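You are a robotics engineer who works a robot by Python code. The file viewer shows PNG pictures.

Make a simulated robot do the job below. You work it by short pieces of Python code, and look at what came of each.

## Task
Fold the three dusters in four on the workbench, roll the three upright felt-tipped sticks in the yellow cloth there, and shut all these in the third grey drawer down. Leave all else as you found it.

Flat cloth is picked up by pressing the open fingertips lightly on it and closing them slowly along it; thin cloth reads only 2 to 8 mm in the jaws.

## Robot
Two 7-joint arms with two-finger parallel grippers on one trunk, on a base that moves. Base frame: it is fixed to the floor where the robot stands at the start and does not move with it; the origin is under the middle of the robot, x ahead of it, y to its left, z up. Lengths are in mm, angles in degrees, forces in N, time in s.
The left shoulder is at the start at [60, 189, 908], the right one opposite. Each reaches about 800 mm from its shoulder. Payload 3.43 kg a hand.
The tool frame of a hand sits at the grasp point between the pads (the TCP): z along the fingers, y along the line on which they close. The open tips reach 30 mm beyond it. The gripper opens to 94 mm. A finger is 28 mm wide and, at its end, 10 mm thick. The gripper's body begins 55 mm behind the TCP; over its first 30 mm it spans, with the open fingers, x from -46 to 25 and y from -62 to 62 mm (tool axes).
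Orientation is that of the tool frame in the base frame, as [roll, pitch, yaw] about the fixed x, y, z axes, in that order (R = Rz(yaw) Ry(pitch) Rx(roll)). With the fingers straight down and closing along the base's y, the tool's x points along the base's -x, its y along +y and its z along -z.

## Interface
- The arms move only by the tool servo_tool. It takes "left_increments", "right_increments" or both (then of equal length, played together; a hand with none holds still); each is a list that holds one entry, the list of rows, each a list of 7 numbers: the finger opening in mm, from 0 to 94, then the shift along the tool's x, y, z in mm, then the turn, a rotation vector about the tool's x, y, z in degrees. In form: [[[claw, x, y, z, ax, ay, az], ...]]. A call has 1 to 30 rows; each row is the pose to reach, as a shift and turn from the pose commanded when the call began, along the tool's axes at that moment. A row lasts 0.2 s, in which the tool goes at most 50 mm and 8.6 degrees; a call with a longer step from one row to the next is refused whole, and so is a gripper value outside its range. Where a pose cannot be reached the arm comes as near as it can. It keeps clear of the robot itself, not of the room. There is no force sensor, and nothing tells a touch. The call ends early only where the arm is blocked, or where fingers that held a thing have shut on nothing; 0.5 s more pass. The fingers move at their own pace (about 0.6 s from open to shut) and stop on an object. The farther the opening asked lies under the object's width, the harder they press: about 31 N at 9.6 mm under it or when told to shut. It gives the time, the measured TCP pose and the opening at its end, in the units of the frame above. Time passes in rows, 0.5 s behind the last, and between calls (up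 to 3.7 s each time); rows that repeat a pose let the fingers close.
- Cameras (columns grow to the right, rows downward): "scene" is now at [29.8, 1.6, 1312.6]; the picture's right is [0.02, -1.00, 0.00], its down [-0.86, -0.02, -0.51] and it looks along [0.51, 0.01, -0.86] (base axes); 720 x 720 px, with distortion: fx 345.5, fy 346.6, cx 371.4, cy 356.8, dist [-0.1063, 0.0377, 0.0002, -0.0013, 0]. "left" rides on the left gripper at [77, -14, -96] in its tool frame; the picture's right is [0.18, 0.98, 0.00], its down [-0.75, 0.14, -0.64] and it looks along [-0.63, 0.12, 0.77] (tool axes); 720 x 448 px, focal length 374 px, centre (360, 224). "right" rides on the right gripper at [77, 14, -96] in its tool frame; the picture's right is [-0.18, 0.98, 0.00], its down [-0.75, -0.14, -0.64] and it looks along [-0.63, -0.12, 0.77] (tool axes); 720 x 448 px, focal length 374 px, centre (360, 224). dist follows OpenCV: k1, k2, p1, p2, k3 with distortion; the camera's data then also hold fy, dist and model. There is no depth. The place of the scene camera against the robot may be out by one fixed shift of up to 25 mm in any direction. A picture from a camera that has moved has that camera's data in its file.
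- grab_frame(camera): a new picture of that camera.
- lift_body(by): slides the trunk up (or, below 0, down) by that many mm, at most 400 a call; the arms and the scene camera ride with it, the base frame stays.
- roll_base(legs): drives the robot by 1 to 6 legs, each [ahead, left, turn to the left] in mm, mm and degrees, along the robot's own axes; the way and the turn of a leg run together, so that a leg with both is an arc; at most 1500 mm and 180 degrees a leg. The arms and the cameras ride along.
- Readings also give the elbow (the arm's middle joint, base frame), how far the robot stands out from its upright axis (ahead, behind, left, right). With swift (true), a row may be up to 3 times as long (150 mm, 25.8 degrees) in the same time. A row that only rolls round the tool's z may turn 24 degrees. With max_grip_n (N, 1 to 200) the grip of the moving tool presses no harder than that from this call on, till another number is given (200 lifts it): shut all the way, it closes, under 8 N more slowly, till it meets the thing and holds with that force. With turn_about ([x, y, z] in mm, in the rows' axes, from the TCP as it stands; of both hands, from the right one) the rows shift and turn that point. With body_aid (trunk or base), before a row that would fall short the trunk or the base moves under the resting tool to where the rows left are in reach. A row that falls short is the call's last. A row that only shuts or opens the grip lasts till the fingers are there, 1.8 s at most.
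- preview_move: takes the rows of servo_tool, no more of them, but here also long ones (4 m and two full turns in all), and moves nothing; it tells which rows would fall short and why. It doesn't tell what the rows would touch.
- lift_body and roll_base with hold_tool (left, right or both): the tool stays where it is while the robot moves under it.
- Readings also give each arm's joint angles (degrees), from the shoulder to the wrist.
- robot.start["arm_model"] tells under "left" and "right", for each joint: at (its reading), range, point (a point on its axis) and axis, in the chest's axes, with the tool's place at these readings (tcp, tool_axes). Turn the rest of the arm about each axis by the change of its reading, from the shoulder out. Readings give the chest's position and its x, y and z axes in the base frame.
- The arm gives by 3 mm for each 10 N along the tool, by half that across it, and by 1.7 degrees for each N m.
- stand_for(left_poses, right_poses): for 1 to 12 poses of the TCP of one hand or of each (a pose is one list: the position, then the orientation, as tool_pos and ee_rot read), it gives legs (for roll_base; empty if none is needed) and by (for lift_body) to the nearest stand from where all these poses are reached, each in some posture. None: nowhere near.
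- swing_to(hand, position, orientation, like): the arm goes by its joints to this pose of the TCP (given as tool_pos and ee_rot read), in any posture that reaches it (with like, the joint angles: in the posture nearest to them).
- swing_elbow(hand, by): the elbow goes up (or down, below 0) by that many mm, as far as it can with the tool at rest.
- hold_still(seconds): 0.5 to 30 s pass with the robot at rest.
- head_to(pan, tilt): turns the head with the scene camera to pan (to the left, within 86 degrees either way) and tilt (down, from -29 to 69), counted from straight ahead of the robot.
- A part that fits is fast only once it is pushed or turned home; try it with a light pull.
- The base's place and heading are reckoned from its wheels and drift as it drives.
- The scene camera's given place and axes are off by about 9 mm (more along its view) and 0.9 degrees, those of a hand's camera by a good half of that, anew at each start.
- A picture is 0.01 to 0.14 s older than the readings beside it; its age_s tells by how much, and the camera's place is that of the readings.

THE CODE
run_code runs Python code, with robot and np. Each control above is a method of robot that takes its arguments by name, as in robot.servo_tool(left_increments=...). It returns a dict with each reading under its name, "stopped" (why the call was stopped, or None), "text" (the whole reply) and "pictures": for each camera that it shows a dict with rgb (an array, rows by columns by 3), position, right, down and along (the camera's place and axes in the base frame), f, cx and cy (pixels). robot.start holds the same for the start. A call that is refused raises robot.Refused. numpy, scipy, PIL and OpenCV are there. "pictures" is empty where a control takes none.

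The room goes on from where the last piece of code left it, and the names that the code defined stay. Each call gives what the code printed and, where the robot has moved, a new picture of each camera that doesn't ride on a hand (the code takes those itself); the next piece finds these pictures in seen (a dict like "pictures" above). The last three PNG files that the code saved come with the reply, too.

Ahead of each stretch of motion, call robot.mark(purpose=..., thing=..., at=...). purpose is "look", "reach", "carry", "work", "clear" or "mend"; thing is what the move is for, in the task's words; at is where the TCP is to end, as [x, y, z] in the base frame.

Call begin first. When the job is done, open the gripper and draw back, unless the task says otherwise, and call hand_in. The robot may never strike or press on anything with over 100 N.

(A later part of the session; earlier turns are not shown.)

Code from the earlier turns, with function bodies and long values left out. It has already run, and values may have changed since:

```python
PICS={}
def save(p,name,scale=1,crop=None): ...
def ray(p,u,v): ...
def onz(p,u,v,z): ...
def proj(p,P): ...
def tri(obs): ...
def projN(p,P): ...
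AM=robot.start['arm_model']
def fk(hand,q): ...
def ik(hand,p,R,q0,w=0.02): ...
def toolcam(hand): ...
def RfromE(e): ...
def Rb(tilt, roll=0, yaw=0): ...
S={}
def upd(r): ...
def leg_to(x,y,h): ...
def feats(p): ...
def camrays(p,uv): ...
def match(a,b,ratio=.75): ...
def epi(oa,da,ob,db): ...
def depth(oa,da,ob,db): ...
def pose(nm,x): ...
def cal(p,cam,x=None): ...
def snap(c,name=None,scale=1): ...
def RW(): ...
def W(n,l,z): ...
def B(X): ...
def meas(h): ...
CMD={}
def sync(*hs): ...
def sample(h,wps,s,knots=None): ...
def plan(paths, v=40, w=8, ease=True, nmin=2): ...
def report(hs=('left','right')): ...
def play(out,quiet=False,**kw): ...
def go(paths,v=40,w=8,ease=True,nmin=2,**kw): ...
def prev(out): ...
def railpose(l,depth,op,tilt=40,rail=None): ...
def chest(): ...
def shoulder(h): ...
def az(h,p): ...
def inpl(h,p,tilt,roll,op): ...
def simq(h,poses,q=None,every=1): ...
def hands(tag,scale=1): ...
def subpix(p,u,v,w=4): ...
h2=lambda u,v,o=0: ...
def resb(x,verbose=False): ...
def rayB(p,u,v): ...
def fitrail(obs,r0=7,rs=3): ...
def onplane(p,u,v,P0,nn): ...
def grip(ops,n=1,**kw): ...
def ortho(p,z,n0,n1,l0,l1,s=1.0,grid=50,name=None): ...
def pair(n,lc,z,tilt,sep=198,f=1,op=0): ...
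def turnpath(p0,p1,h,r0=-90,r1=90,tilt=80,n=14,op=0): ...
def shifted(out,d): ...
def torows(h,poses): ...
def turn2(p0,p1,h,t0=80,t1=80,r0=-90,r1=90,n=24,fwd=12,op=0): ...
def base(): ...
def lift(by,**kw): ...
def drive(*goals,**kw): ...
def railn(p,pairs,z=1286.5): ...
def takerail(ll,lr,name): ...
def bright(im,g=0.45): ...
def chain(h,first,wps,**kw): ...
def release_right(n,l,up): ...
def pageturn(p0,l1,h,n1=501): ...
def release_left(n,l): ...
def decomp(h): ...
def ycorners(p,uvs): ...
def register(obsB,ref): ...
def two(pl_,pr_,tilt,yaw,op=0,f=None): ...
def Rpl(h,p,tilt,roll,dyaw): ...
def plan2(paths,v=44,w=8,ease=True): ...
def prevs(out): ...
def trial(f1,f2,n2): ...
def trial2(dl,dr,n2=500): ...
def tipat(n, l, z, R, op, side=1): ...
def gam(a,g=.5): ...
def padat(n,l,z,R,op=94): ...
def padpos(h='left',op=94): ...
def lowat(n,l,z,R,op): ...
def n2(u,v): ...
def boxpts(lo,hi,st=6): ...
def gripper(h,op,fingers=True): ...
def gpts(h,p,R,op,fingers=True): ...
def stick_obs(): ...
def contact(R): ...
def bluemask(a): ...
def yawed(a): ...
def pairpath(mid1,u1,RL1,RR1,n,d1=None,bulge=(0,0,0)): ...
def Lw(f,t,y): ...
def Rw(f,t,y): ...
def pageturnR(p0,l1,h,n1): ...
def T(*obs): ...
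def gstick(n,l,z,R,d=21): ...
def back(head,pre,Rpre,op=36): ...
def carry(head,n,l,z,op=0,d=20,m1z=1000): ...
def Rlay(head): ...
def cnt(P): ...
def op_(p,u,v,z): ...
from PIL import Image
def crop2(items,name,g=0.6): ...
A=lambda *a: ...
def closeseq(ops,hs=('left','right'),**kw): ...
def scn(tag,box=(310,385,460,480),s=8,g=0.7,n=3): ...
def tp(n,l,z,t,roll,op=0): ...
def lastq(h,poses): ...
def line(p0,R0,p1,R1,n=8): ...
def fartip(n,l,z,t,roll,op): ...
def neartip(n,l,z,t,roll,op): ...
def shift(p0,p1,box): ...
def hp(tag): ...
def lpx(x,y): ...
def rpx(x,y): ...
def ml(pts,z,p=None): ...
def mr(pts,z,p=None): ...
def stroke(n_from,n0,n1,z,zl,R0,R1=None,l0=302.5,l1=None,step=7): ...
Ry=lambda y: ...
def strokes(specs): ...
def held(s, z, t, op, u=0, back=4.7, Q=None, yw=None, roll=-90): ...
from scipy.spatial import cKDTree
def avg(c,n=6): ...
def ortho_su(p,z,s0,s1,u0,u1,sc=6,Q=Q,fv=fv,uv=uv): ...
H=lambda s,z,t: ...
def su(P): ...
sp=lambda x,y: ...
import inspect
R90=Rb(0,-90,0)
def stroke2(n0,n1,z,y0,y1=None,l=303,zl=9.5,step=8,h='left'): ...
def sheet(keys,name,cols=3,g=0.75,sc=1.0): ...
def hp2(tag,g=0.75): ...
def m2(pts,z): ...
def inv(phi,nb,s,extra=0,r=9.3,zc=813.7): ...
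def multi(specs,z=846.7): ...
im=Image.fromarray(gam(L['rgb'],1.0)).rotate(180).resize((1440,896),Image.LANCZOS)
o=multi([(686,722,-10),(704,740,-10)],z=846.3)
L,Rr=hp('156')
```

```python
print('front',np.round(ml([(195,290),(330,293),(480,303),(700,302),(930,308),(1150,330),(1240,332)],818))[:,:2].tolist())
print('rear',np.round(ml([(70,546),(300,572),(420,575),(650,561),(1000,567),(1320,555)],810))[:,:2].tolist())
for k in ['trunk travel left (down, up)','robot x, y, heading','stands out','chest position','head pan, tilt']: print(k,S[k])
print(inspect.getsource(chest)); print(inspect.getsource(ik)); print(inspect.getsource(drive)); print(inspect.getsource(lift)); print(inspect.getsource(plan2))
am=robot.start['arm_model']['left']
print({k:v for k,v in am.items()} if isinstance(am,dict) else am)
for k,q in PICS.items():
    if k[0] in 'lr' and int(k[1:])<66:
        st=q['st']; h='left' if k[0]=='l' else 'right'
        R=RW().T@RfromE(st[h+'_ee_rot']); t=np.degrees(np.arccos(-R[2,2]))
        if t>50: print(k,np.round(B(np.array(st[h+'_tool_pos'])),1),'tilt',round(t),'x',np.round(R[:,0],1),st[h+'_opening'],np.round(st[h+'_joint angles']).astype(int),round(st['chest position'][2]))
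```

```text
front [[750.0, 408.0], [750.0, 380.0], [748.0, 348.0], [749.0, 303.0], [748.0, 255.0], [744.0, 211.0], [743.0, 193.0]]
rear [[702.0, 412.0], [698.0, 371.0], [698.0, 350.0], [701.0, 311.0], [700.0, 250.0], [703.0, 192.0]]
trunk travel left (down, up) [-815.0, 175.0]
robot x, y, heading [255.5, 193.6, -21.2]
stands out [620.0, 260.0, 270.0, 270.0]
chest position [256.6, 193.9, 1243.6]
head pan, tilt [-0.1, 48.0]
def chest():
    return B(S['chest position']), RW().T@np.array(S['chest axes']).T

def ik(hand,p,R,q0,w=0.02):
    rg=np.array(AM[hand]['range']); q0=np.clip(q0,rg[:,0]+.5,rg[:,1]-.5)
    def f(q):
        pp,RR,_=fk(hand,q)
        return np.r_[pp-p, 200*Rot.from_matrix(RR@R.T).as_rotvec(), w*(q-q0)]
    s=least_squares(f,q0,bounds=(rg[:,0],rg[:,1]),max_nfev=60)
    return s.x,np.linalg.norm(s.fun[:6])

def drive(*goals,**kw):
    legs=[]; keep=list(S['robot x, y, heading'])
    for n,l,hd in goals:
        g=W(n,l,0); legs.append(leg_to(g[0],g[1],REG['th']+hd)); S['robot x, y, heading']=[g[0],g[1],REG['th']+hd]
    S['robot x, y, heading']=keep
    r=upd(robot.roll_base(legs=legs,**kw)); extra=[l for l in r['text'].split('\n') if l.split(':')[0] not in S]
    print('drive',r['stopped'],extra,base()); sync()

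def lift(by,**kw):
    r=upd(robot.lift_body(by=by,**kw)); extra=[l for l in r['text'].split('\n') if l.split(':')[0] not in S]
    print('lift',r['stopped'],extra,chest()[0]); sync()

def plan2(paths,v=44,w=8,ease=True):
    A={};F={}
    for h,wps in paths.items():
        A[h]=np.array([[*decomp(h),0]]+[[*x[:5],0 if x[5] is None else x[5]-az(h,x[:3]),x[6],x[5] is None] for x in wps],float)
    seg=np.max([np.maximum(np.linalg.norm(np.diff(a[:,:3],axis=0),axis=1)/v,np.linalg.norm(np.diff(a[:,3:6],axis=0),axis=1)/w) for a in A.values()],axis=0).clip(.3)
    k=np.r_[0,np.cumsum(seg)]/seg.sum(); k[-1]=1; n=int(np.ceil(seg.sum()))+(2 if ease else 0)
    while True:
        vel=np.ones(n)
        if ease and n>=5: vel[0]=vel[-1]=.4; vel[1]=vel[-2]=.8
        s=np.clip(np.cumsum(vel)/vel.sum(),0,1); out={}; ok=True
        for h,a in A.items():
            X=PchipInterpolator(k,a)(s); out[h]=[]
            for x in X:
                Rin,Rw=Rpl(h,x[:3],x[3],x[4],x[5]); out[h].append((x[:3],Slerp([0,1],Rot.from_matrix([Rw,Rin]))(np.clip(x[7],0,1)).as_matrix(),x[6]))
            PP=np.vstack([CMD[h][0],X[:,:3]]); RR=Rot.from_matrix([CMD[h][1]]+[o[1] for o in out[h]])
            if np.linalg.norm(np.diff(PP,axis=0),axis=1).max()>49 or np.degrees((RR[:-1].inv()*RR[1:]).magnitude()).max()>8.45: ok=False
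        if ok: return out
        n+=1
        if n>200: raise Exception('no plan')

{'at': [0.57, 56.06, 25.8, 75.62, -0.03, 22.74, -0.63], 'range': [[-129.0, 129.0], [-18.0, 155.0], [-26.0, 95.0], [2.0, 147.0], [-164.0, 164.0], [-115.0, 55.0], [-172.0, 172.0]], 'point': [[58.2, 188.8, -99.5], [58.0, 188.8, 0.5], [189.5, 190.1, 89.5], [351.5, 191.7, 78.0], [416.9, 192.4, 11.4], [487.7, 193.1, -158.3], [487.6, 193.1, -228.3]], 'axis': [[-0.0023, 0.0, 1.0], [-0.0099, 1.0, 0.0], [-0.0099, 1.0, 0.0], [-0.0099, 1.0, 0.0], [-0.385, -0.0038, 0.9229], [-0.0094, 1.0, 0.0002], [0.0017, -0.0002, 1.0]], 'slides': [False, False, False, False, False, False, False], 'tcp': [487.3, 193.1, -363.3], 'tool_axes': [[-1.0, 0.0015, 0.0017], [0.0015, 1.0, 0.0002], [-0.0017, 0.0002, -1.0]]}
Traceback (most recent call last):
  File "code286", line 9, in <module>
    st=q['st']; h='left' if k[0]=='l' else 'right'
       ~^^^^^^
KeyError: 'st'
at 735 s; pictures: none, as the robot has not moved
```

```python
for k,q in PICS.items():
    if k[0] in 'lr' and int(k[1:])<66 and 'st' in q:
        st=q['st']; h='left' if k[0]=='l' else 'right'
        R=RW().T@RfromE(st[h+'_ee_rot']); t=np.degrees(np.arccos(-R[2,2]))
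        if t>50 and st[h+'_opening']<70: print(k,np.round(B(np.array(st[h+'_tool_pos'])),1),'tilt',round(t),'x',np.round(R[:,0],1),st[h+'_opening'],np.round(st[h+'_joint angles']).astype(int),round(st['chest position'][2]))
ims=[gam(PICS[k]['rgb'],0.75) for k in ['s0','s1','s2','s3']]
Image.fromarray(np.concatenate([np.concatenate(ims[:2],1),np.concatenate(ims[2:],1)],0)).save('a.png')
```

```text
l8 [612.7 166.2 935.5] tilt 78 x [-0. -1. -0.] 6.4 [-28  67  54  68  28 -86  94] 1303
r8 [608.8 -31.2 936.8] tilt 78 x [-0. -1.  0.] 6.8 [-15  57  77  50  15 -83 -89] 1303
l9 [514.9 169.  831.2] tilt 80 x [-0. -1.  0.] 6.4 [-11  98  40  43  11 -80  90] 1301
r9 [509.9 -29.5 831.1] tilt 80 x [-0. -1.  0.] 6.8 [-26  98  47  26  27 -72 -94] 1301
l10 [514.3 168.1 832.5] tilt 80 x [-0. -1.  0.] 6.4 [-11  94  39  49  11 -83  91] 1289
r10 [ 440.  -223.3  921.1] tilt 70 x [-0.1 -1.   0. ] 38.8 [ 13  50  79  59  -8 -79 -92] 1289
l11 [518.    5.3 890.6] tilt 79 x [-0.1  0.6 -0.8] 6.4 [-38  87  30  57  39 -75 -43] 1288
r11 [ 439.9 -223.9  921. ] tilt 70 x [-0.1 -1.   0. ] 38.8 [ 13  50  79  59  -8 -79 -92] 1288
l12 [505.4 -30.8 839.9] tilt 79 x [0. 1. 0.] 6.4 [-44 104  17  46  46 -70 -99] 1288
r12 [ 439.9 -223.9  921. ] tilt 70 x [-0.1 -1.   0. ] 38.8 [ 13  50  79  59  -8 -79 -92] 1288
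l13 [454.4 -53.1 907.7] tilt 70 x [-0.3  0.2 -0.9] 33.6 [-48  72  40  66  41 -68 -12] 1288
r13 [ 439.9 -223.9  921. ] tilt 70 x [-0.1 -1.   0. ] 38.8 [ 13  50  79  59  -8 -79 -92] 1288
l17 [ 561.8 -292.6  923.2] tilt 78 x [-0. -1. -0.] 6.8 [ -6  58  52  64   6 -72  89] 1233
r17 [ 557.9 -492.7  923.5] tilt 78 x [-0. -1. -0.] 6.8 [-23  63  44  63  25 -69 -94] 1233
l18 [ 503.  -286.7  829.5] tilt 80 x [-0. -1.  0.] 6.8 [ -6  78  53  52   6 -82  90] 1233
r18 [ 498.9 -495.1  829. ] tilt 80 x [-0. -1.  0.] 6.4 [-27  82  44  52  28 -78 -91] 1233
l19 [ 503.1 -287.1  829.5] tilt 80 x [-0. -1.  0.] 6.8 [ -6  78  53  52   6 -82  90] 1233
r19 [ 402.1 -577.6 1087.6] tilt 52 x [ 0.1 -1.  -0. ] 43.6 [ -8   4  43 125   0 -44 -90] 1233
l20 [ 499.7 -472.4  836.5] tilt 79 x [0. 1. 0.] 6.8 [-38  85  34  54  38 -74 -95] 1233
r20 [ 402.5 -578.5 1088. ] tilt 52 x [ 0.1 -1.  -0. ] 43.6 [ -8   4  43 125   0 -44 -90] 1233
l21 [ 453.6 -504.5  902.9] tilt 70 x [-0.3  0.2 -0.9] 33.6 [-42  56  52  69  35 -67 -12] 1233
r21 [ 402.8 -578.6 1087.8] tilt 52 x [ 0.1 -1.  -0. ] 43.6 [ -8   4  43 125   0 -44 -90] 1233
l26 [ 603.1 -144.3  934.3] tilt 78 x [-0.1 -1.  -0. ] 6.8 [ -5  65  36  71  -2 -69  90] 1236
r26 [ 570.8 -339.9  942.5] tilt 78 x [-0.1 -1.  -0. ] 6.4 [-24  59  45  64  32 -68 -96] 1236
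l27 [ 528.7 -137.1  831.1] tilt 80 x [-0.1 -1.  -0. ] 6.8 [ -4  83  39  61  -3 -83  89] 1236
r27 [ 499.3 -333.2  844.5] tilt 80 x [-0.1 -1.  -0. ] 6.4 [-30  78  46  54  38 -78 -90] 1236
l28 [ 528.7 -137.1  831.1] tilt 80 x [-0.1 -1.  -0. ] 6.8 [ -4  83  39  61  -3 -83  89] 1236
r28 [ 499.3 -333.2  844.5] tilt 80 x [-0.1 -1.  -0. ] 6.4 [-30  78  46  54  38 -78 -90] 1236
r29 [ 493.6 -345.3  835.9] tilt 80 x [-0. -1.  0.] 6.4 [-25  79  49  54  25 -82 -89] 1236
r30 [ 493.7 -345.3  836. ] tilt 80 x [-0. -1.  0.] 6.4 [-25  78  49  55  25 -82 -89] 1236
r31 [ 493.7 -345.2  835.9] tilt 80 x [-0. -1.  0.] 6.4 [-25  78  49  55  25 -82 -89] 1236
r32 [ 493.2 -345.4  836.2] tilt 80 x [-0. -1.  0.] 6.4 [-25  79  49  54  25 -82 -89] 1236
r33 [ 493.6 -345.3  836. ] tilt 80 x [-0. -1.  0.] 6.4 [-25  79  49  54  25 -82 -89] 1236
r34 [ 493.7 -345.2  836. ] tilt 80 x [-0. -1.  0.] 6.4 [-25  77  50  54  25 -82 -89] 1232
l35 [ 493.5 -142.3  841.4] tilt 79 x [-0. -1. -0.] 47.6 [-12  77  44  67  11 -87  91] 1232
r35 [ 491.9 -345.1  836.8] tilt 80 x [-0. -1.  0.] 6.4 [-25  77  50  54  25 -81 -89] 1232
l36 [ 489.1 -142.2  848.3] tilt 80 x [-0. -1. -0.] 43.6 [-12  76  46  68  12 -90  91] 1232
r36 [ 493.7 -345.2  835.8] tilt 80 x [-0. -1.  0.] 6.4 [-25  77  50  54  25 -82 -89] 1232
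l37 [ 474.9 -133.7  815.7] tilt 85 x [-0. -1.  0.] 34.8 [-11  88  44  59  10 -95  91] 1232
l38 [ 474.4 -133.7  815.7] tilt 85 x [-0. -1.  0.] 34.8 [-11  88  44  58  10 -95  91] 1236
l39 [ 474.8 -133.5  815.8] tilt 85 x [-0. -1.  0.] 34.8 [-11  88  44  58  10 -95  91] 1235
l40 [ 474.7 -133.6  815.9] tilt 85 x [-0. -1.  0.] 34.8 [-11  89  43  57  10 -95  91] 1239
l41 [ 474.7 -134.   816.2] tilt 85 x [-0. -1.  0.] 6.0 [-11  89  43  57  10 -95  91] 1239
l42 [ 474.8 -134.1  816.1] tilt 85 x [-0. -1.  0.] 6.4 [-11  89  43  57  10 -95  91] 1239
r42 [ 484.8 -340.3  917.8] tilt 56 x [-0.1 -0.7 -0.7] 47.2 [ -7  47  46  87 -22 -57 -36] 1239
l43 [ 474.8 -134.1  816.1] tilt 85 x [-0. -1.  0.] 6.4 [-11  89  43  57  10 -95  91] 1239
r43 [ 484.8 -340.3  917.8] tilt 56 x [-0.1 -0.7 -0.7] 47.2 [ -7  47  46  87 -22 -57 -36] 1239
l44 [ 560.7 -222.5 1124.5] tilt 65 x [-0.4  0.  -0.9] 6.0 [-22  28  27 101  29 -43 -14] 1239
r44 [ 365.1 -324.4  948.2] tilt 63 x [0.3 0.5 0.8] 60.4 [-30  40  58 105  14 -86 165] 1239
l45 [ 560.5 -222.2 1124.6] tilt 65 x [-0.4  0.  -0.9] 6.0 [-22  27  27 101  30 -43 -14] 1237
l46 [ 560.5 -222.2 1124.6] tilt 65 x [-0.4  0.  -0.9] 6.0 [-22  27  27 101  30 -43 -14] 1237
l47 [ 566.3 -210.8 1123.9] tilt 65 x [-0.3  0.3 -0.9] 6.0 [  1  34  21  96 -63 -47  29] 1237
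l50 [ 560.8 -225.6 1123.7] tilt 65 x [-0.4 -0.1 -0.9] 6.0 [-27  31  25  97  53 -46 -25] 1237
l51 [ 561.  -225.7 1123.6] tilt 65 x [-0.4 -0.1 -0.9] 6.0 [-27  31  25  97  53 -46 -25] 1237
r51 [ 527.6 -232.   918.7] tilt 72 x [0.3 0.1 0.9] 6.8 [-38  64  38  66  43 -63 165] 1237
l52 [ 546.1 -151.3  986.5] tilt 62 x [-0.1 -1.   0. ] 6.0 [-10  36  48  86   7 -52  88] 1237
r52 [ 583.2 -352.4  965.1] tilt 62 x [-0.  1.  0.] 6.8 [-16  51  34  81  15 -48  87] 1237
l53 [ 546.1 -151.3  986.5] tilt 62 x [-0.1 -1.   0. ] 6.0 [-10  36  48  86   7 -52  88] 1237
r53 [ 583.2 -352.4  965.1] tilt 62 x [-0.  1.  0.] 6.8 [-16  51  34  81  15 -48  87] 1237
l54 [ 472.4 -148.5  822.3] tilt 82 x [-0.1 -1.  -0. ] 6.0 [-12  83  48  59   8 -92  91] 1236
r54 [ 512.8 -347.8  841.4] tilt 80 x [-0.  1. -0.] 6.8 [-21  81  40  61  18 -82  91] 1236
r55 [ 512.7 -347.8  841.6] tilt 80 x [-0.  1. -0.] 6.8 [-21  81  40  61  18 -82  91] 1236
r56 [ 512.5 -348.   841.8] tilt 80 x [-0.  1. -0.] 6.8 [-21  81  40  61  18 -82  91] 1236
r57 [ 512.6 -348.   841.7] tilt 80 x [-0.  1. -0.] 6.8 [-21  81  40  61  18 -82  91] 1236
l58 [388.9  14.  934.2] tilt 60 x [-0.2 -0.9 -0.4] 50.8 [ 25  39  57 104 -18 -79  52] 1235
r58 [ 519.2 -148.   835.9] tilt 79 x [-0. -1. -0.] 6.8 [ -48  102    8   48   53  -65 -107] 1235
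l59 [ 375.4   24.8 1089.5] tilt 55 x [-0.3 -0.8 -0.5] 50.8 [ 26   4  42 132 -18 -54  50] 1236
r59 [ 364.8 -509.9  938.9] tilt 78 x [-0.2  0.  -1. ] 46.0 [   4   52   66   93    6 -109    4] 1236
r60 [509.4  85.5 937.2] tilt 78 x [-0.2  0.  -1. ] 46.0 [   1   52   66   94   10 -109    5] 1235
r61 [525.8 -62.3 934.9] tilt 75 x [-0.3  0.1 -1. ] 40.0 [ 41  48  61  88 -26 -90  -8] 1234
r62 [582.2 -72.6 922. ] tilt 75 x [-0.3  0.1 -1. ] 36.8 [ 35  53  55  80 -20 -83  -3] 1234
r63 [581.6 -72.3 987.5] tilt 75 x [-0.2  0.1 -1. ] 16.8 [ 35  38  56  92 -21 -80  -2] 1234
l64 [ 518.9  620.9 1087.9] tilt 55 x [-0.3 -0.8 -0.5] 50.8 [ 29   4  45 129 -21 -53  51] 1238
at 735 s; pictures: a.png
```

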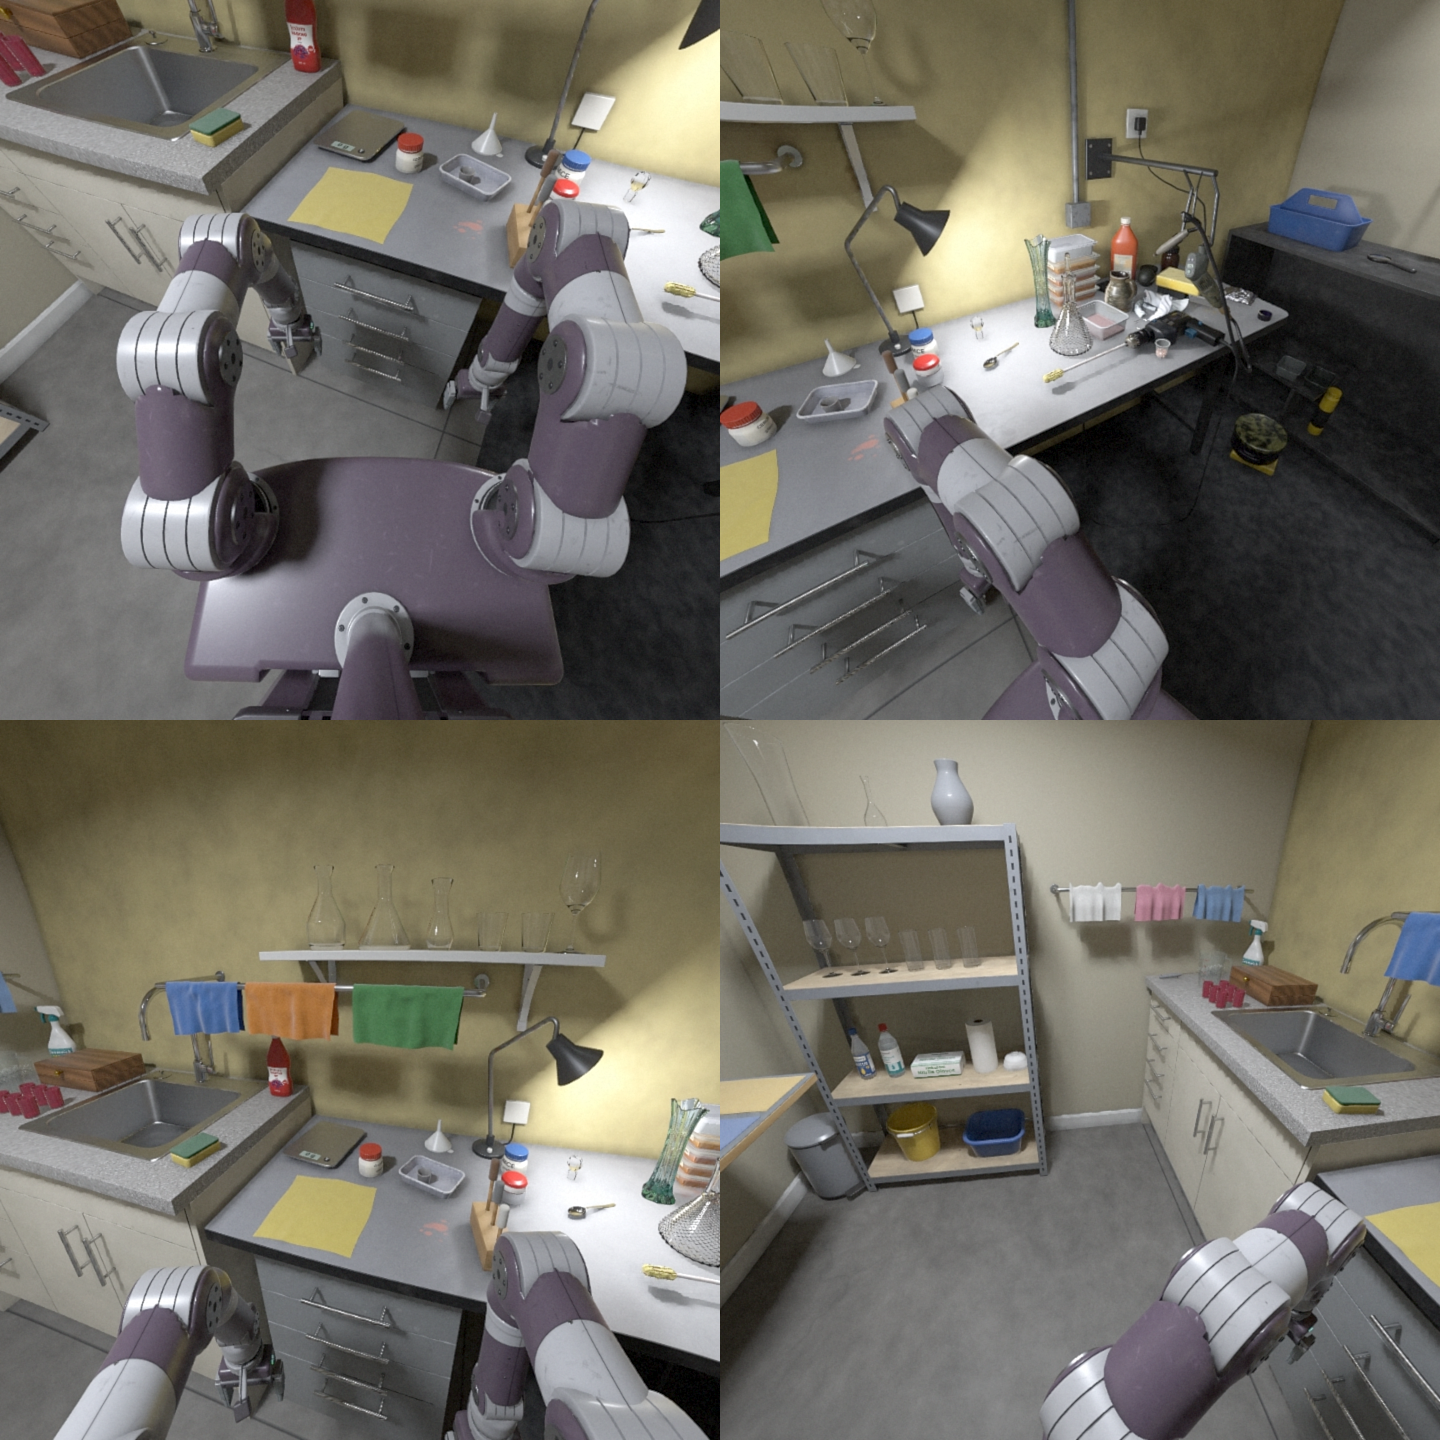

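```python
simq('right',[(A(724,303,860),Rb(0,-90,0),70),(A(724,303,833),Rb(0,-90,0),70)],q=np.array([-27,89,-5,54,0,41,-61.]))
def ikat(h,stand,cz,p,R,q0=None):
    c=A(stand[0]+1,stand[1],cz); best=None
    seeds=[q0] if q0 is not None else [np.array([0,70,40,50,j5,j6,(90 if h=='left' else -90)]) for j5 in (-30,30) for j6 in (-60,20)]
    for q in seeds:
        q,e=ik(h,np.array(p)-c,R,np.array(q,float))
        rg=np.array(AM[h]['range']); m=np.min(np.minimum(q-rg[:,0],rg[:,1]-q))
        sc=e*10+abs(q[4])*0.05-min(m,20)*0.1
        if best is None or sc<best[0]: best=(sc,q,e)
    return best[1],best[2]
stand=(-100,100)
for cz in (830,):
  for name,h,p,R in [('handle','left',(512,211,397),Rb(70,90)),('handle out','left',(230,211,397),Rb(55,90)),('handle out','left',(200,211,397),Rb(45,90)),
     ('green','left',(475,28,816),Rb(85,90)),('green pre','left',(420,28,830),Rb(85,90)),('green R','right',(475,28,816),Rb(85,-90)),('blue','right',(475,-178,816),Rb(85,-90)),('blue pre','right',(420,-178,830),Rb(85,-90)),('orange','right',(475,-417,816),Rb(85,-90)),
     ('drop','right',(480,100,500),Rb(25,-90)),('drop','right',(380,100,375),Rb(25,-90)),('drop','right',(480,240,500),Rb(25,-90)),('drop','right',(380,240,375),Rb(25,-90)),('roll','right',(310,150,372),Rb(0,-90)),
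     ('drop','left',(480,330,500),Rb(25,90)),('drop','left',(380,330,375),Rb(25,90))]:
    q,e=ikat(h,stand,cz,p,R); print(cz,name,h,p,np.round(q).astype(int),round(e,1))
```

```text
right 0 [724. 303. 860.] [-26  91  -7  49   0  47 -65] 0.0
right 1 [724. 303. 833.] [-26  97  -8  42   0  48 -65] 0.0
830 handle left (512, 211, 397) [-12  89  30  49  13 -59 -93] 0.0
830 handle out left (230, 211, 397) [-37  74  53  90  30 -85 -69] 0.0
830 handle out left (200, 211, 397) [-39  69  52  97  27 -78 -66] 0.0
830 green left (475, 28, 816) [ -40   32   18   96   47  -60 -114] 0.1
830 green pre left (420, 28, 830) [ -45   25   19  107   52  -65 -113] 0.0
830 green R right (475, 28, 816) [ -21   12   40  101   24  -59 -101] 0.0
830 blue right (475, -178, 816) [ 16  10  40 103 -18 -60 -82] 0.0
830 blue pre right (420, -178, 830) [ 19   3  39 116 -21 -64 -82] 0.0
830 orange right (475, -417, 816) [ 46  33  30  74 -59 -58 -54] 0.0
830 drop right (480, 100, 500) [-24  49  59  29 -25  23 -45] 0.0
830 drop right (380, 100, 375) [ -30   71   29   69   47  -17 -108] 0.0
830 drop right (480, 240, 500) [-37  75  23  28 -25  36 -35] 0.0
830 drop right (380, 240, 375) [-45  79  47  13 -39  28 -13] 0.0
830 roll right (310, 150, 372) [-34  67  39  51   0  23 -56] 0.0
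830 drop left (480, 330, 500) [   5   53   30   72 -109   -2   14] 0.0
830 drop left (380, 330, 375) [  7  48  91  17 106   3 157] 0.0
at 735 s; pictures: none, as the robot has not moved
```

```python
paths={'left':[(A(739,304,862),Ry(-10),94),(A(700,385,895),Rb(0,25,-6),85),(A(655,440,925),Rb(0,55,-2),70),(A(635,450,945),Rb(0,75,0),60),(A(630,450,955),Rb(0,90,0),60)],
       'right':[(A(621,141,869),R90,94),(A(655,185,880),R90,85),(A(700,255,882),R90,74),(A(722,298,872),R90,70),(A(724,303,858),R90,70)]}
o=plan(paths,v=34,w=8)
dm=[]
for (a,b) in zip(o['left'],o['right']):
    PL=gpts('left',*a); PR=gpts('right',*b); dm.append(round(cKDTree(PL).query(PR)[0].min()))
print(dm); simq('left',o['left'],every=3); simq('right',o['right'],every=4)
mx=max(gpts('left',*a)[gpts('left',*a)[:,2]<985][:,1].max() if (gpts('left',*a)[:,2]<985).any() else 0 for a in o['left']); print('left max l below 985',mx)
print([ (np.round(a[0]).tolist()) for a in o['left'][:4]])
```

```text
[64, 68, 74, 75, 76, 75, 71, 68, 69, 64, 59, 54, 51]
left 0 [739. 304. 860.] [-16  82   4  53   0  41   6] 0.0
left 3 [704. 378. 892.] [ -8  65  11  73   0  30 -20] 0.0
left 6 [664. 433. 918.] [ -2  54  16  87   0  23 -49] 0.0
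left 9 [636. 450. 944.] [  1  46  18  95   0  20 -74] 0.0
left 12 [630. 450. 955.] [  1  44  18  97   0  20 -90] 0.0
right 0 [621. 141. 869.] [-11  60  16  92   0  13 -80] 0.0
right 4 [664. 198. 881.] [-17  65  10  81   0  24 -73] 0.0
right 8 [714. 281. 879.] [-24  80   0  58   0  41 -66] 0.0
right 12 [724. 303. 858.] [-26  90  -4  46   0  47 -65] 0.0
left max l below 985 494.9925110498399
[[739.0, 304.0, 860.0], [734.0, 314.0, 873.0], [720.0, 345.0, 884.0], [704.0, 378.0, 892.0]]
at 735 s; pictures: none, as the robot has not moved
```

```python
robot.mark(purpose='reach',thing='yellow cloth roll',at=W(724,303,858).tolist())
o2={'left':[(A(740,303,853),Ry(-10),94)]+o['left'],'right':[tuple(CMD['right'])]+o['right']}
play(o2)
L,Rr=hp2('157')
```

```text
rows 14 t 738.3
left [630.2 452.3 956.2] err(tool) [ 2.3  0.2 -1.2] rot [ 0.2 -0.3 -0.1] open 60.8 q [1.0, 46.9, 11.3, 102.3, 0.8, 19.6, -91.4]
right [723.3 302.8 857.8] err(tool) [0.2 0.7 0.2] rot [0.1 0.2 0. ] open 70.8 q [-25.8, 92.7, -12.3, 53.8, -0.3, 45.6, -64.2]
at 738 s; pictures: scene, c.png
```

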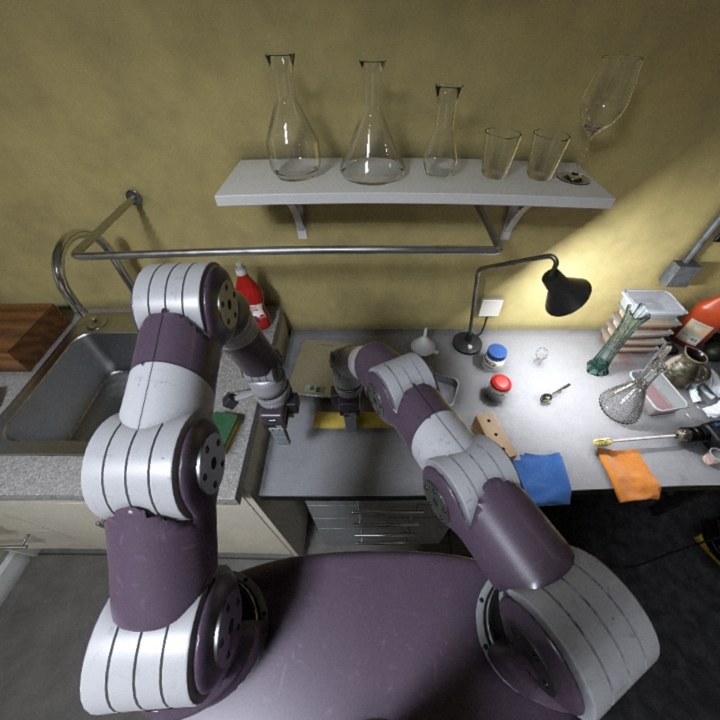

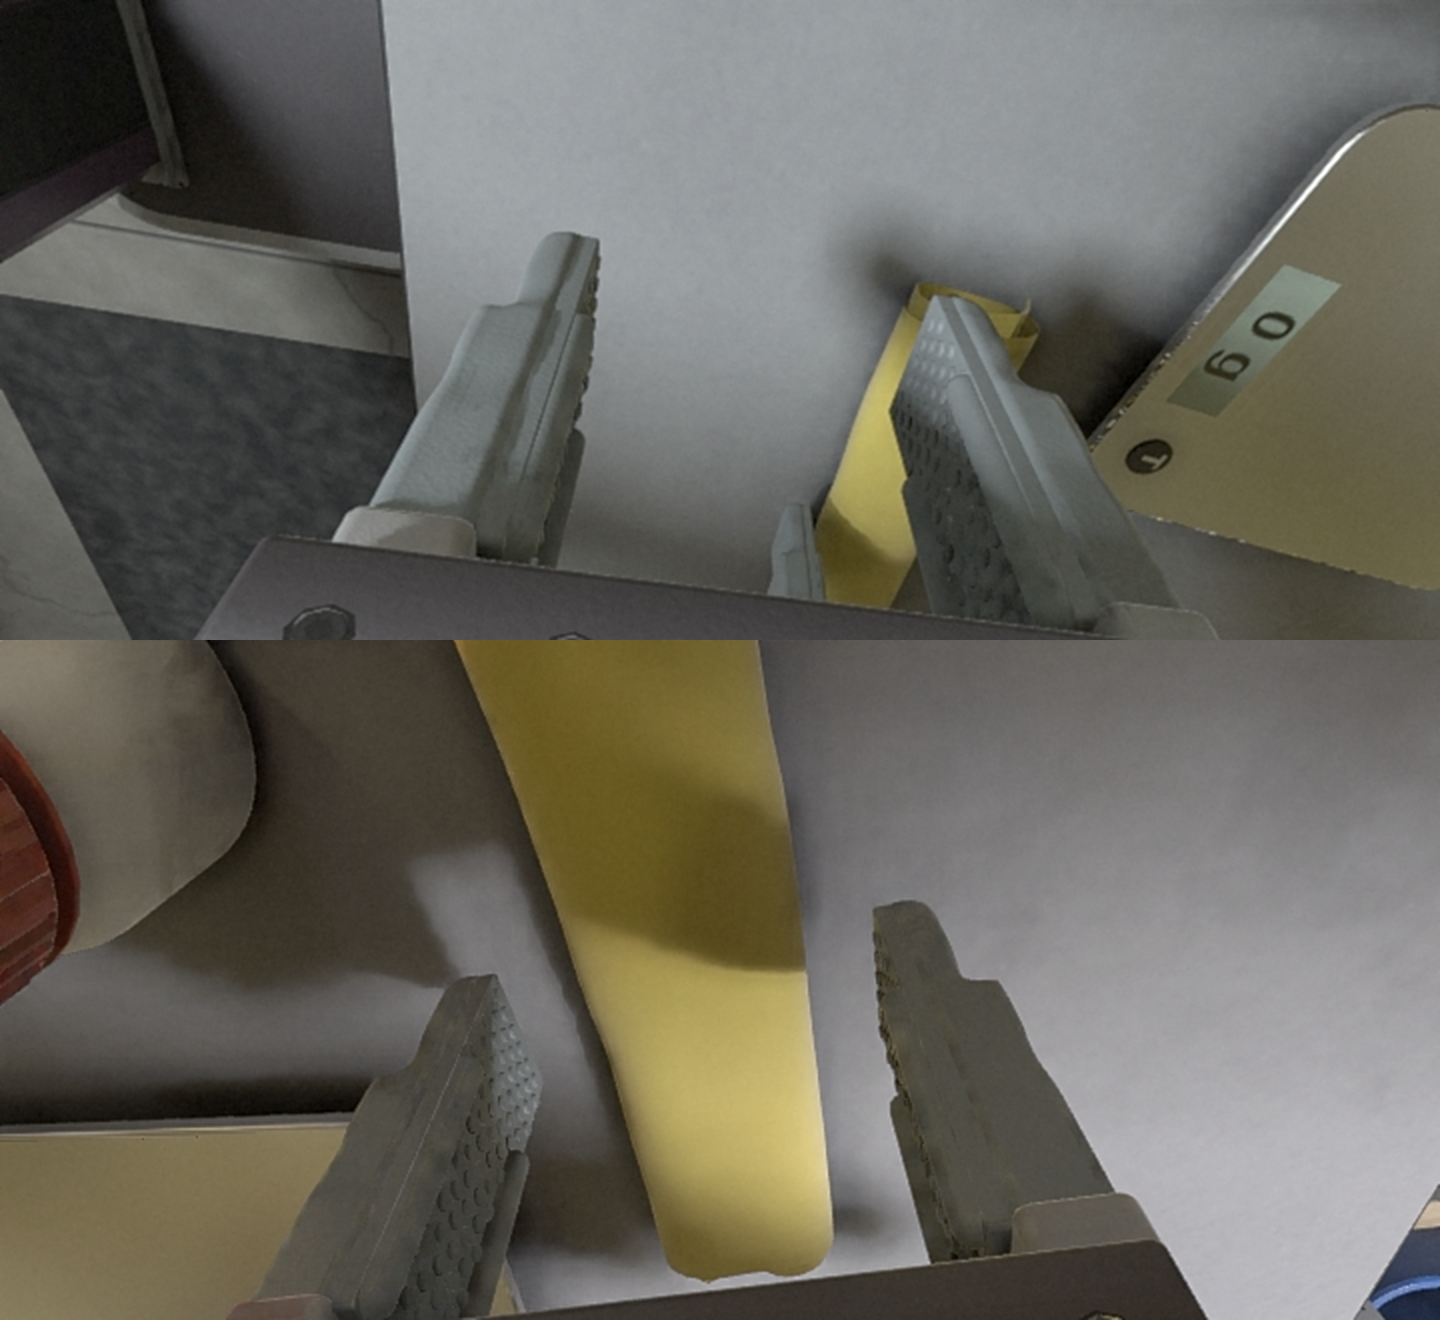

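```python
e=m2([(580,980),(805,980),(500,760),(772,740),(660,1235),(833,1235)],814); print(e)
nc=round((e[0][0]+e[1][0])/2,1); print(nc)
robot.mark(purpose='reach',thing='yellow cloth roll',at=W(nc,303,833).tolist())
rows=[(A(nc,303,z),R90,op) for z,op in [(851,70),(842,70),(835,68),(833,62),(833,54),(833,46)]]
play({'right':rows})
closeseq([0,0,0],hs=('right',),max_grip_n=8)
L,Rr=hp2('158'); p=scn('158',box=(295,395,415,455),s=10)
```

```text
[[749.3, 304.1], [700.6, 313.6], [749.3, 256.9], [700.6, 262.7], [753.1, 394.0], [702.5, 404.1]]
725.0
rows 6 t 740.3
right [724.9 303.1 832.6] err(tool) [-0.1  0.1  0.4] rot [0.2 0.  0. ] open 45.6 q [-25.7, 98.2, -12.3, 46.8, -0.1, 46.9, -64.4]
rows 3 t 742.6
right [725.1 303.3 833.1] err(tool) [-0.3 -0.1 -0.1] rot [-0.   0.2  0. ] open 23.2 q [-25.8, 98.7, -12.5, 45.9, -0.3, 47.9, -64.2]
at 743 s; pictures: scene, c.png, sc.png
```

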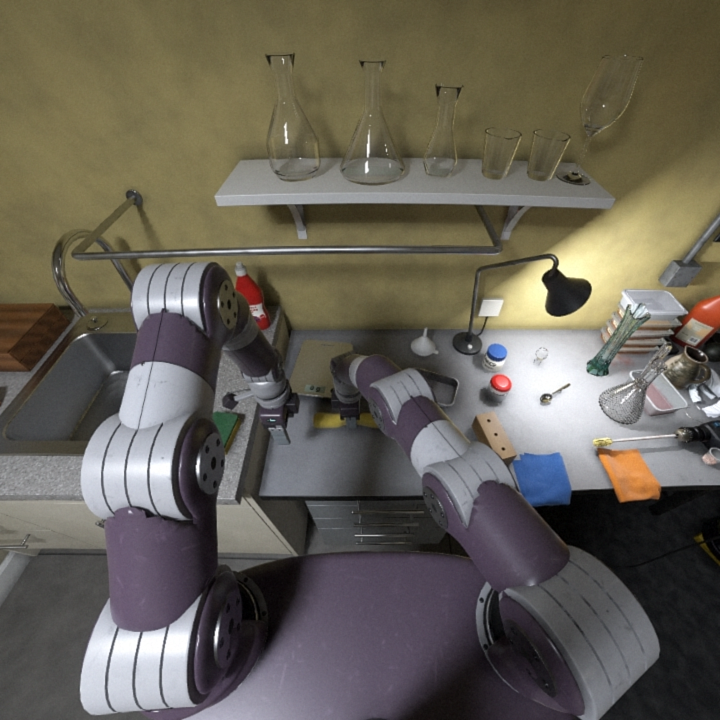

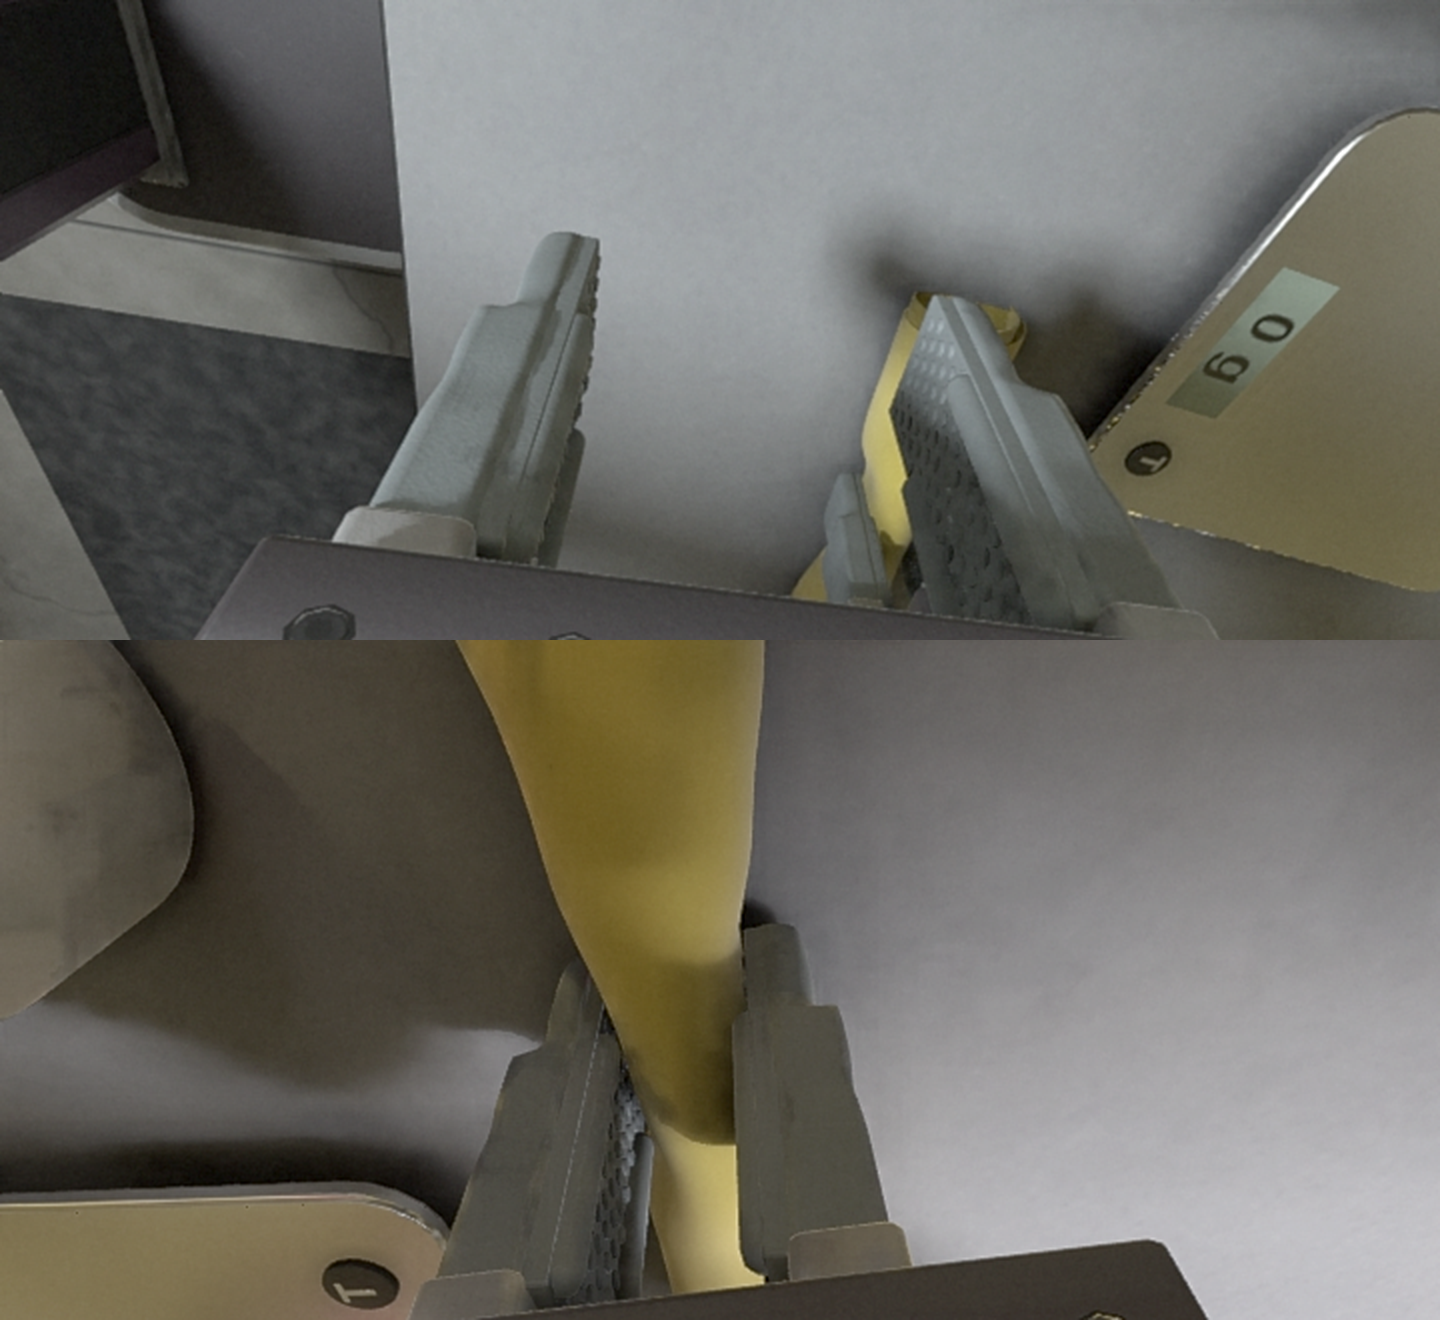

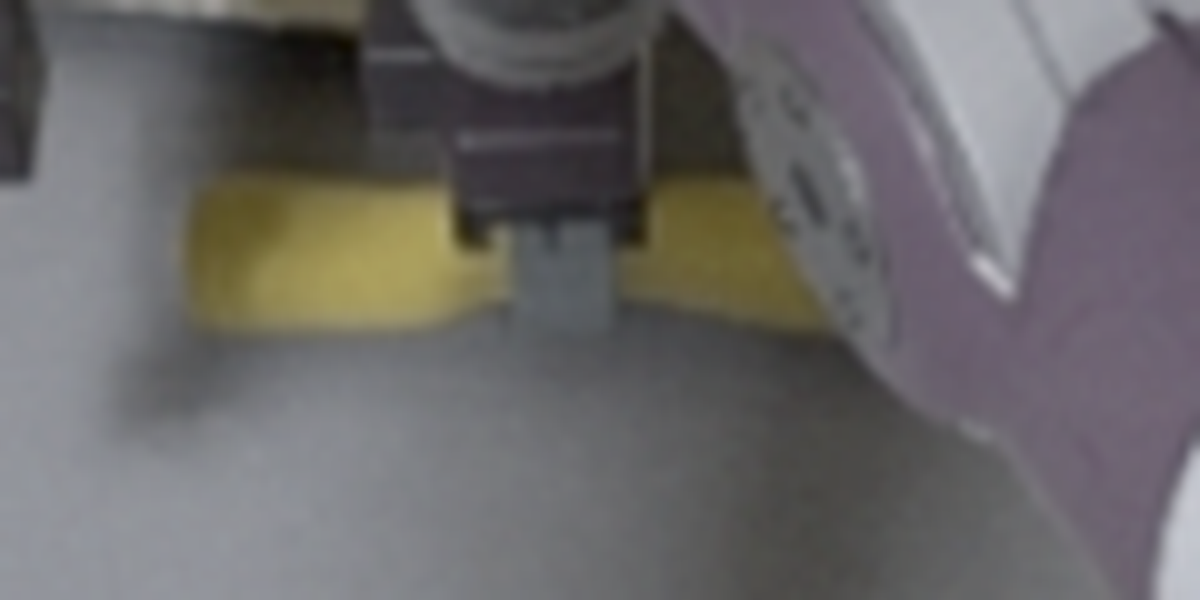

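```python
robot.mark(purpose='carry',thing='yellow cloth roll',at=W(680,303,885).tolist())
o=plan({'right':[(A(724,303,845),R90,0),(A(708,303,870),R90,0),(A(680,303,885),R90,0)]},v=12,w=8)
play(o)
L,Rr=hp2('159'); p=scn('159',box=(295,395,415,465),s=10)
```

```text
rows 9 t 744.8
right [679.6 302.9 884.7] err(tool) [0.1 0.4 0.3] rot [0.2 0.2 0. ] open 21.2 q [-28.0, 78.3, -6.9, 73.8, -0.6, 34.6, -61.7]
at 749 s; pictures: scene, c.png, sc.png
```

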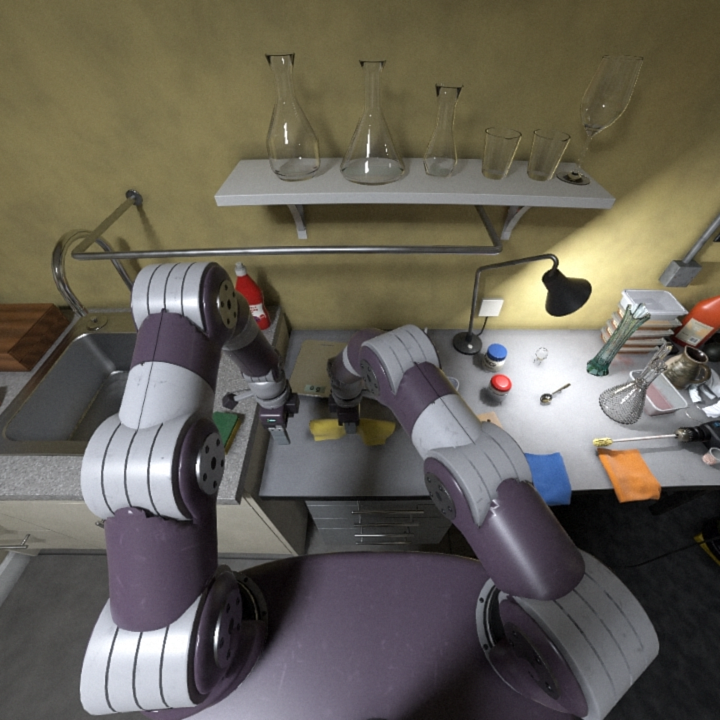

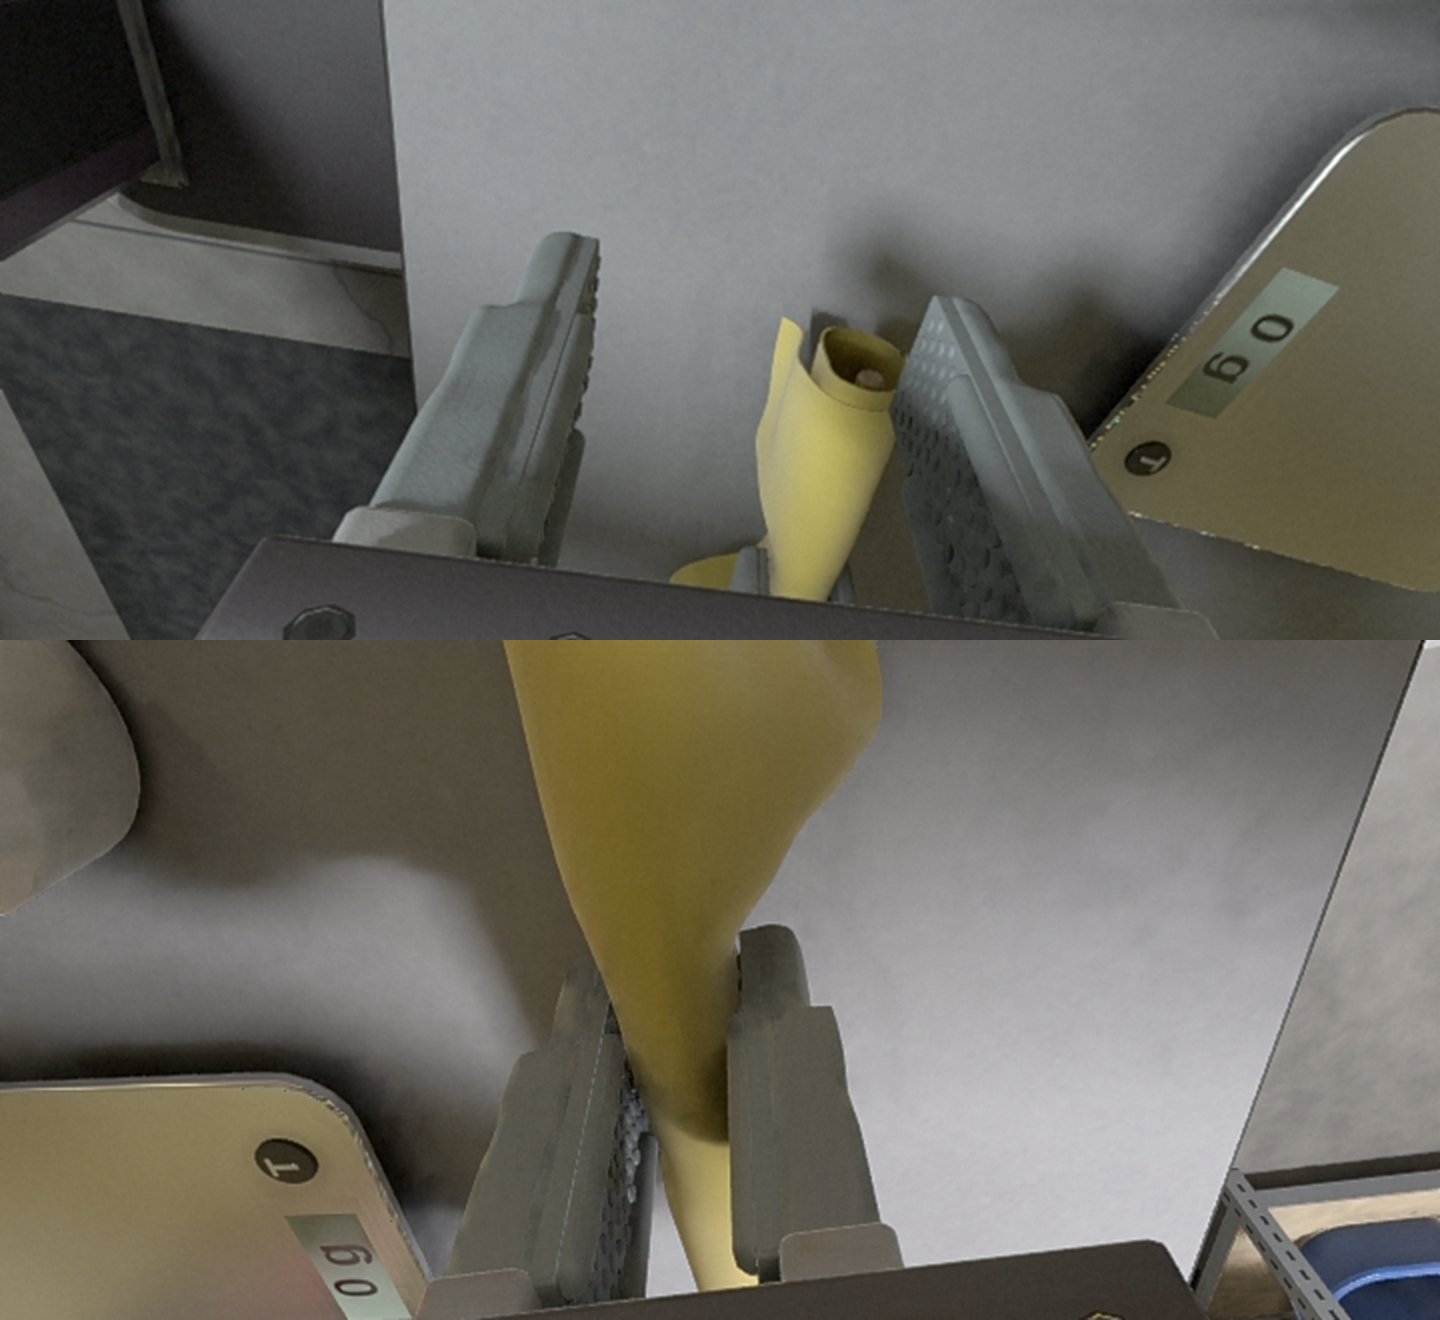

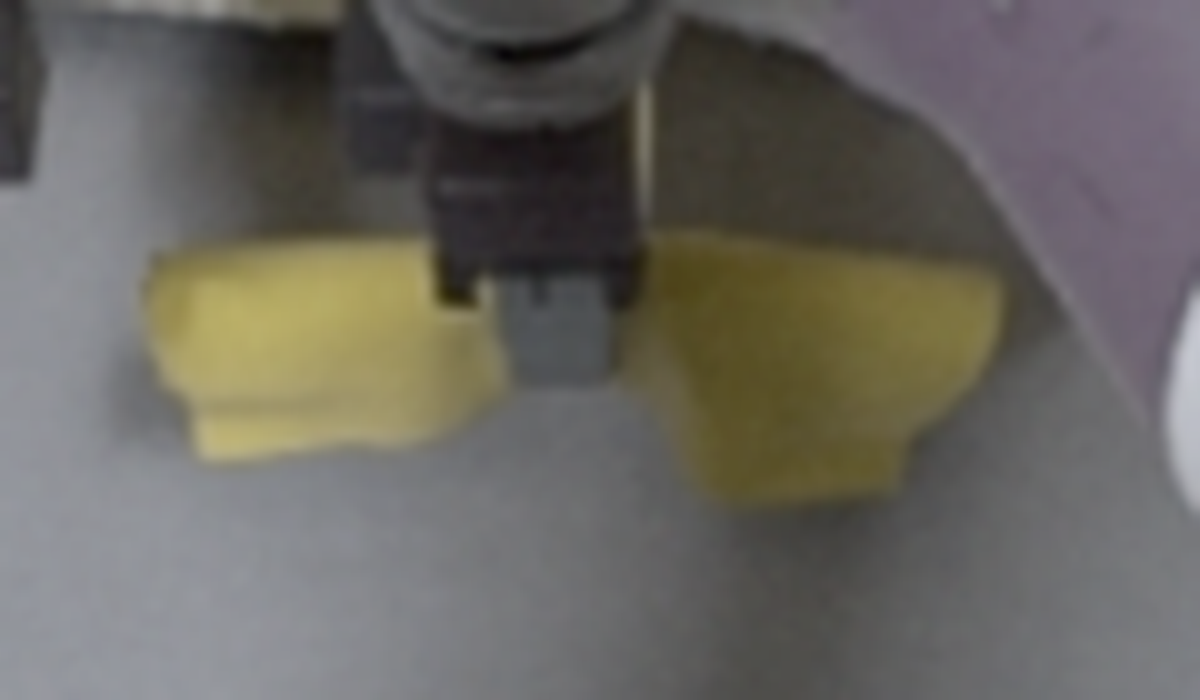

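```python
ls=[snap('left') for _ in range(4)]; La=dict(ls[0]); La['rgb']=np.mean([q['rgb'].astype(float) for q in ls],0).astype(np.uint8)
crop2([(La,(320,140,480,310),7)],'c.png',0.9)
PICS['l159']=La
def sc(u,v,box=(295,395),s=10): return box[0]+u/s,box[1]+v/s
print('tail corner L',T(('l159',783/2,318/2),('s159',*sc(205,460))))
print('tube end L',T(('l159',862/2,410/2),('s159',*sc(150,290))))
print('flap R',T(('r159',880/2,(700-640)/2),('s159',*sc(715,500))))
```

```text
(*obs)
tail corner L (array([652.6, 399.6, 826.3]), np.float64(0.9))
tube end L (array([670.4, 407.8, 884.5]), np.float64(1.5))
flap R (array([636.5, 264.7, 828.8]), np.float64(1.7))
at 756 s; pictures: c.png
```

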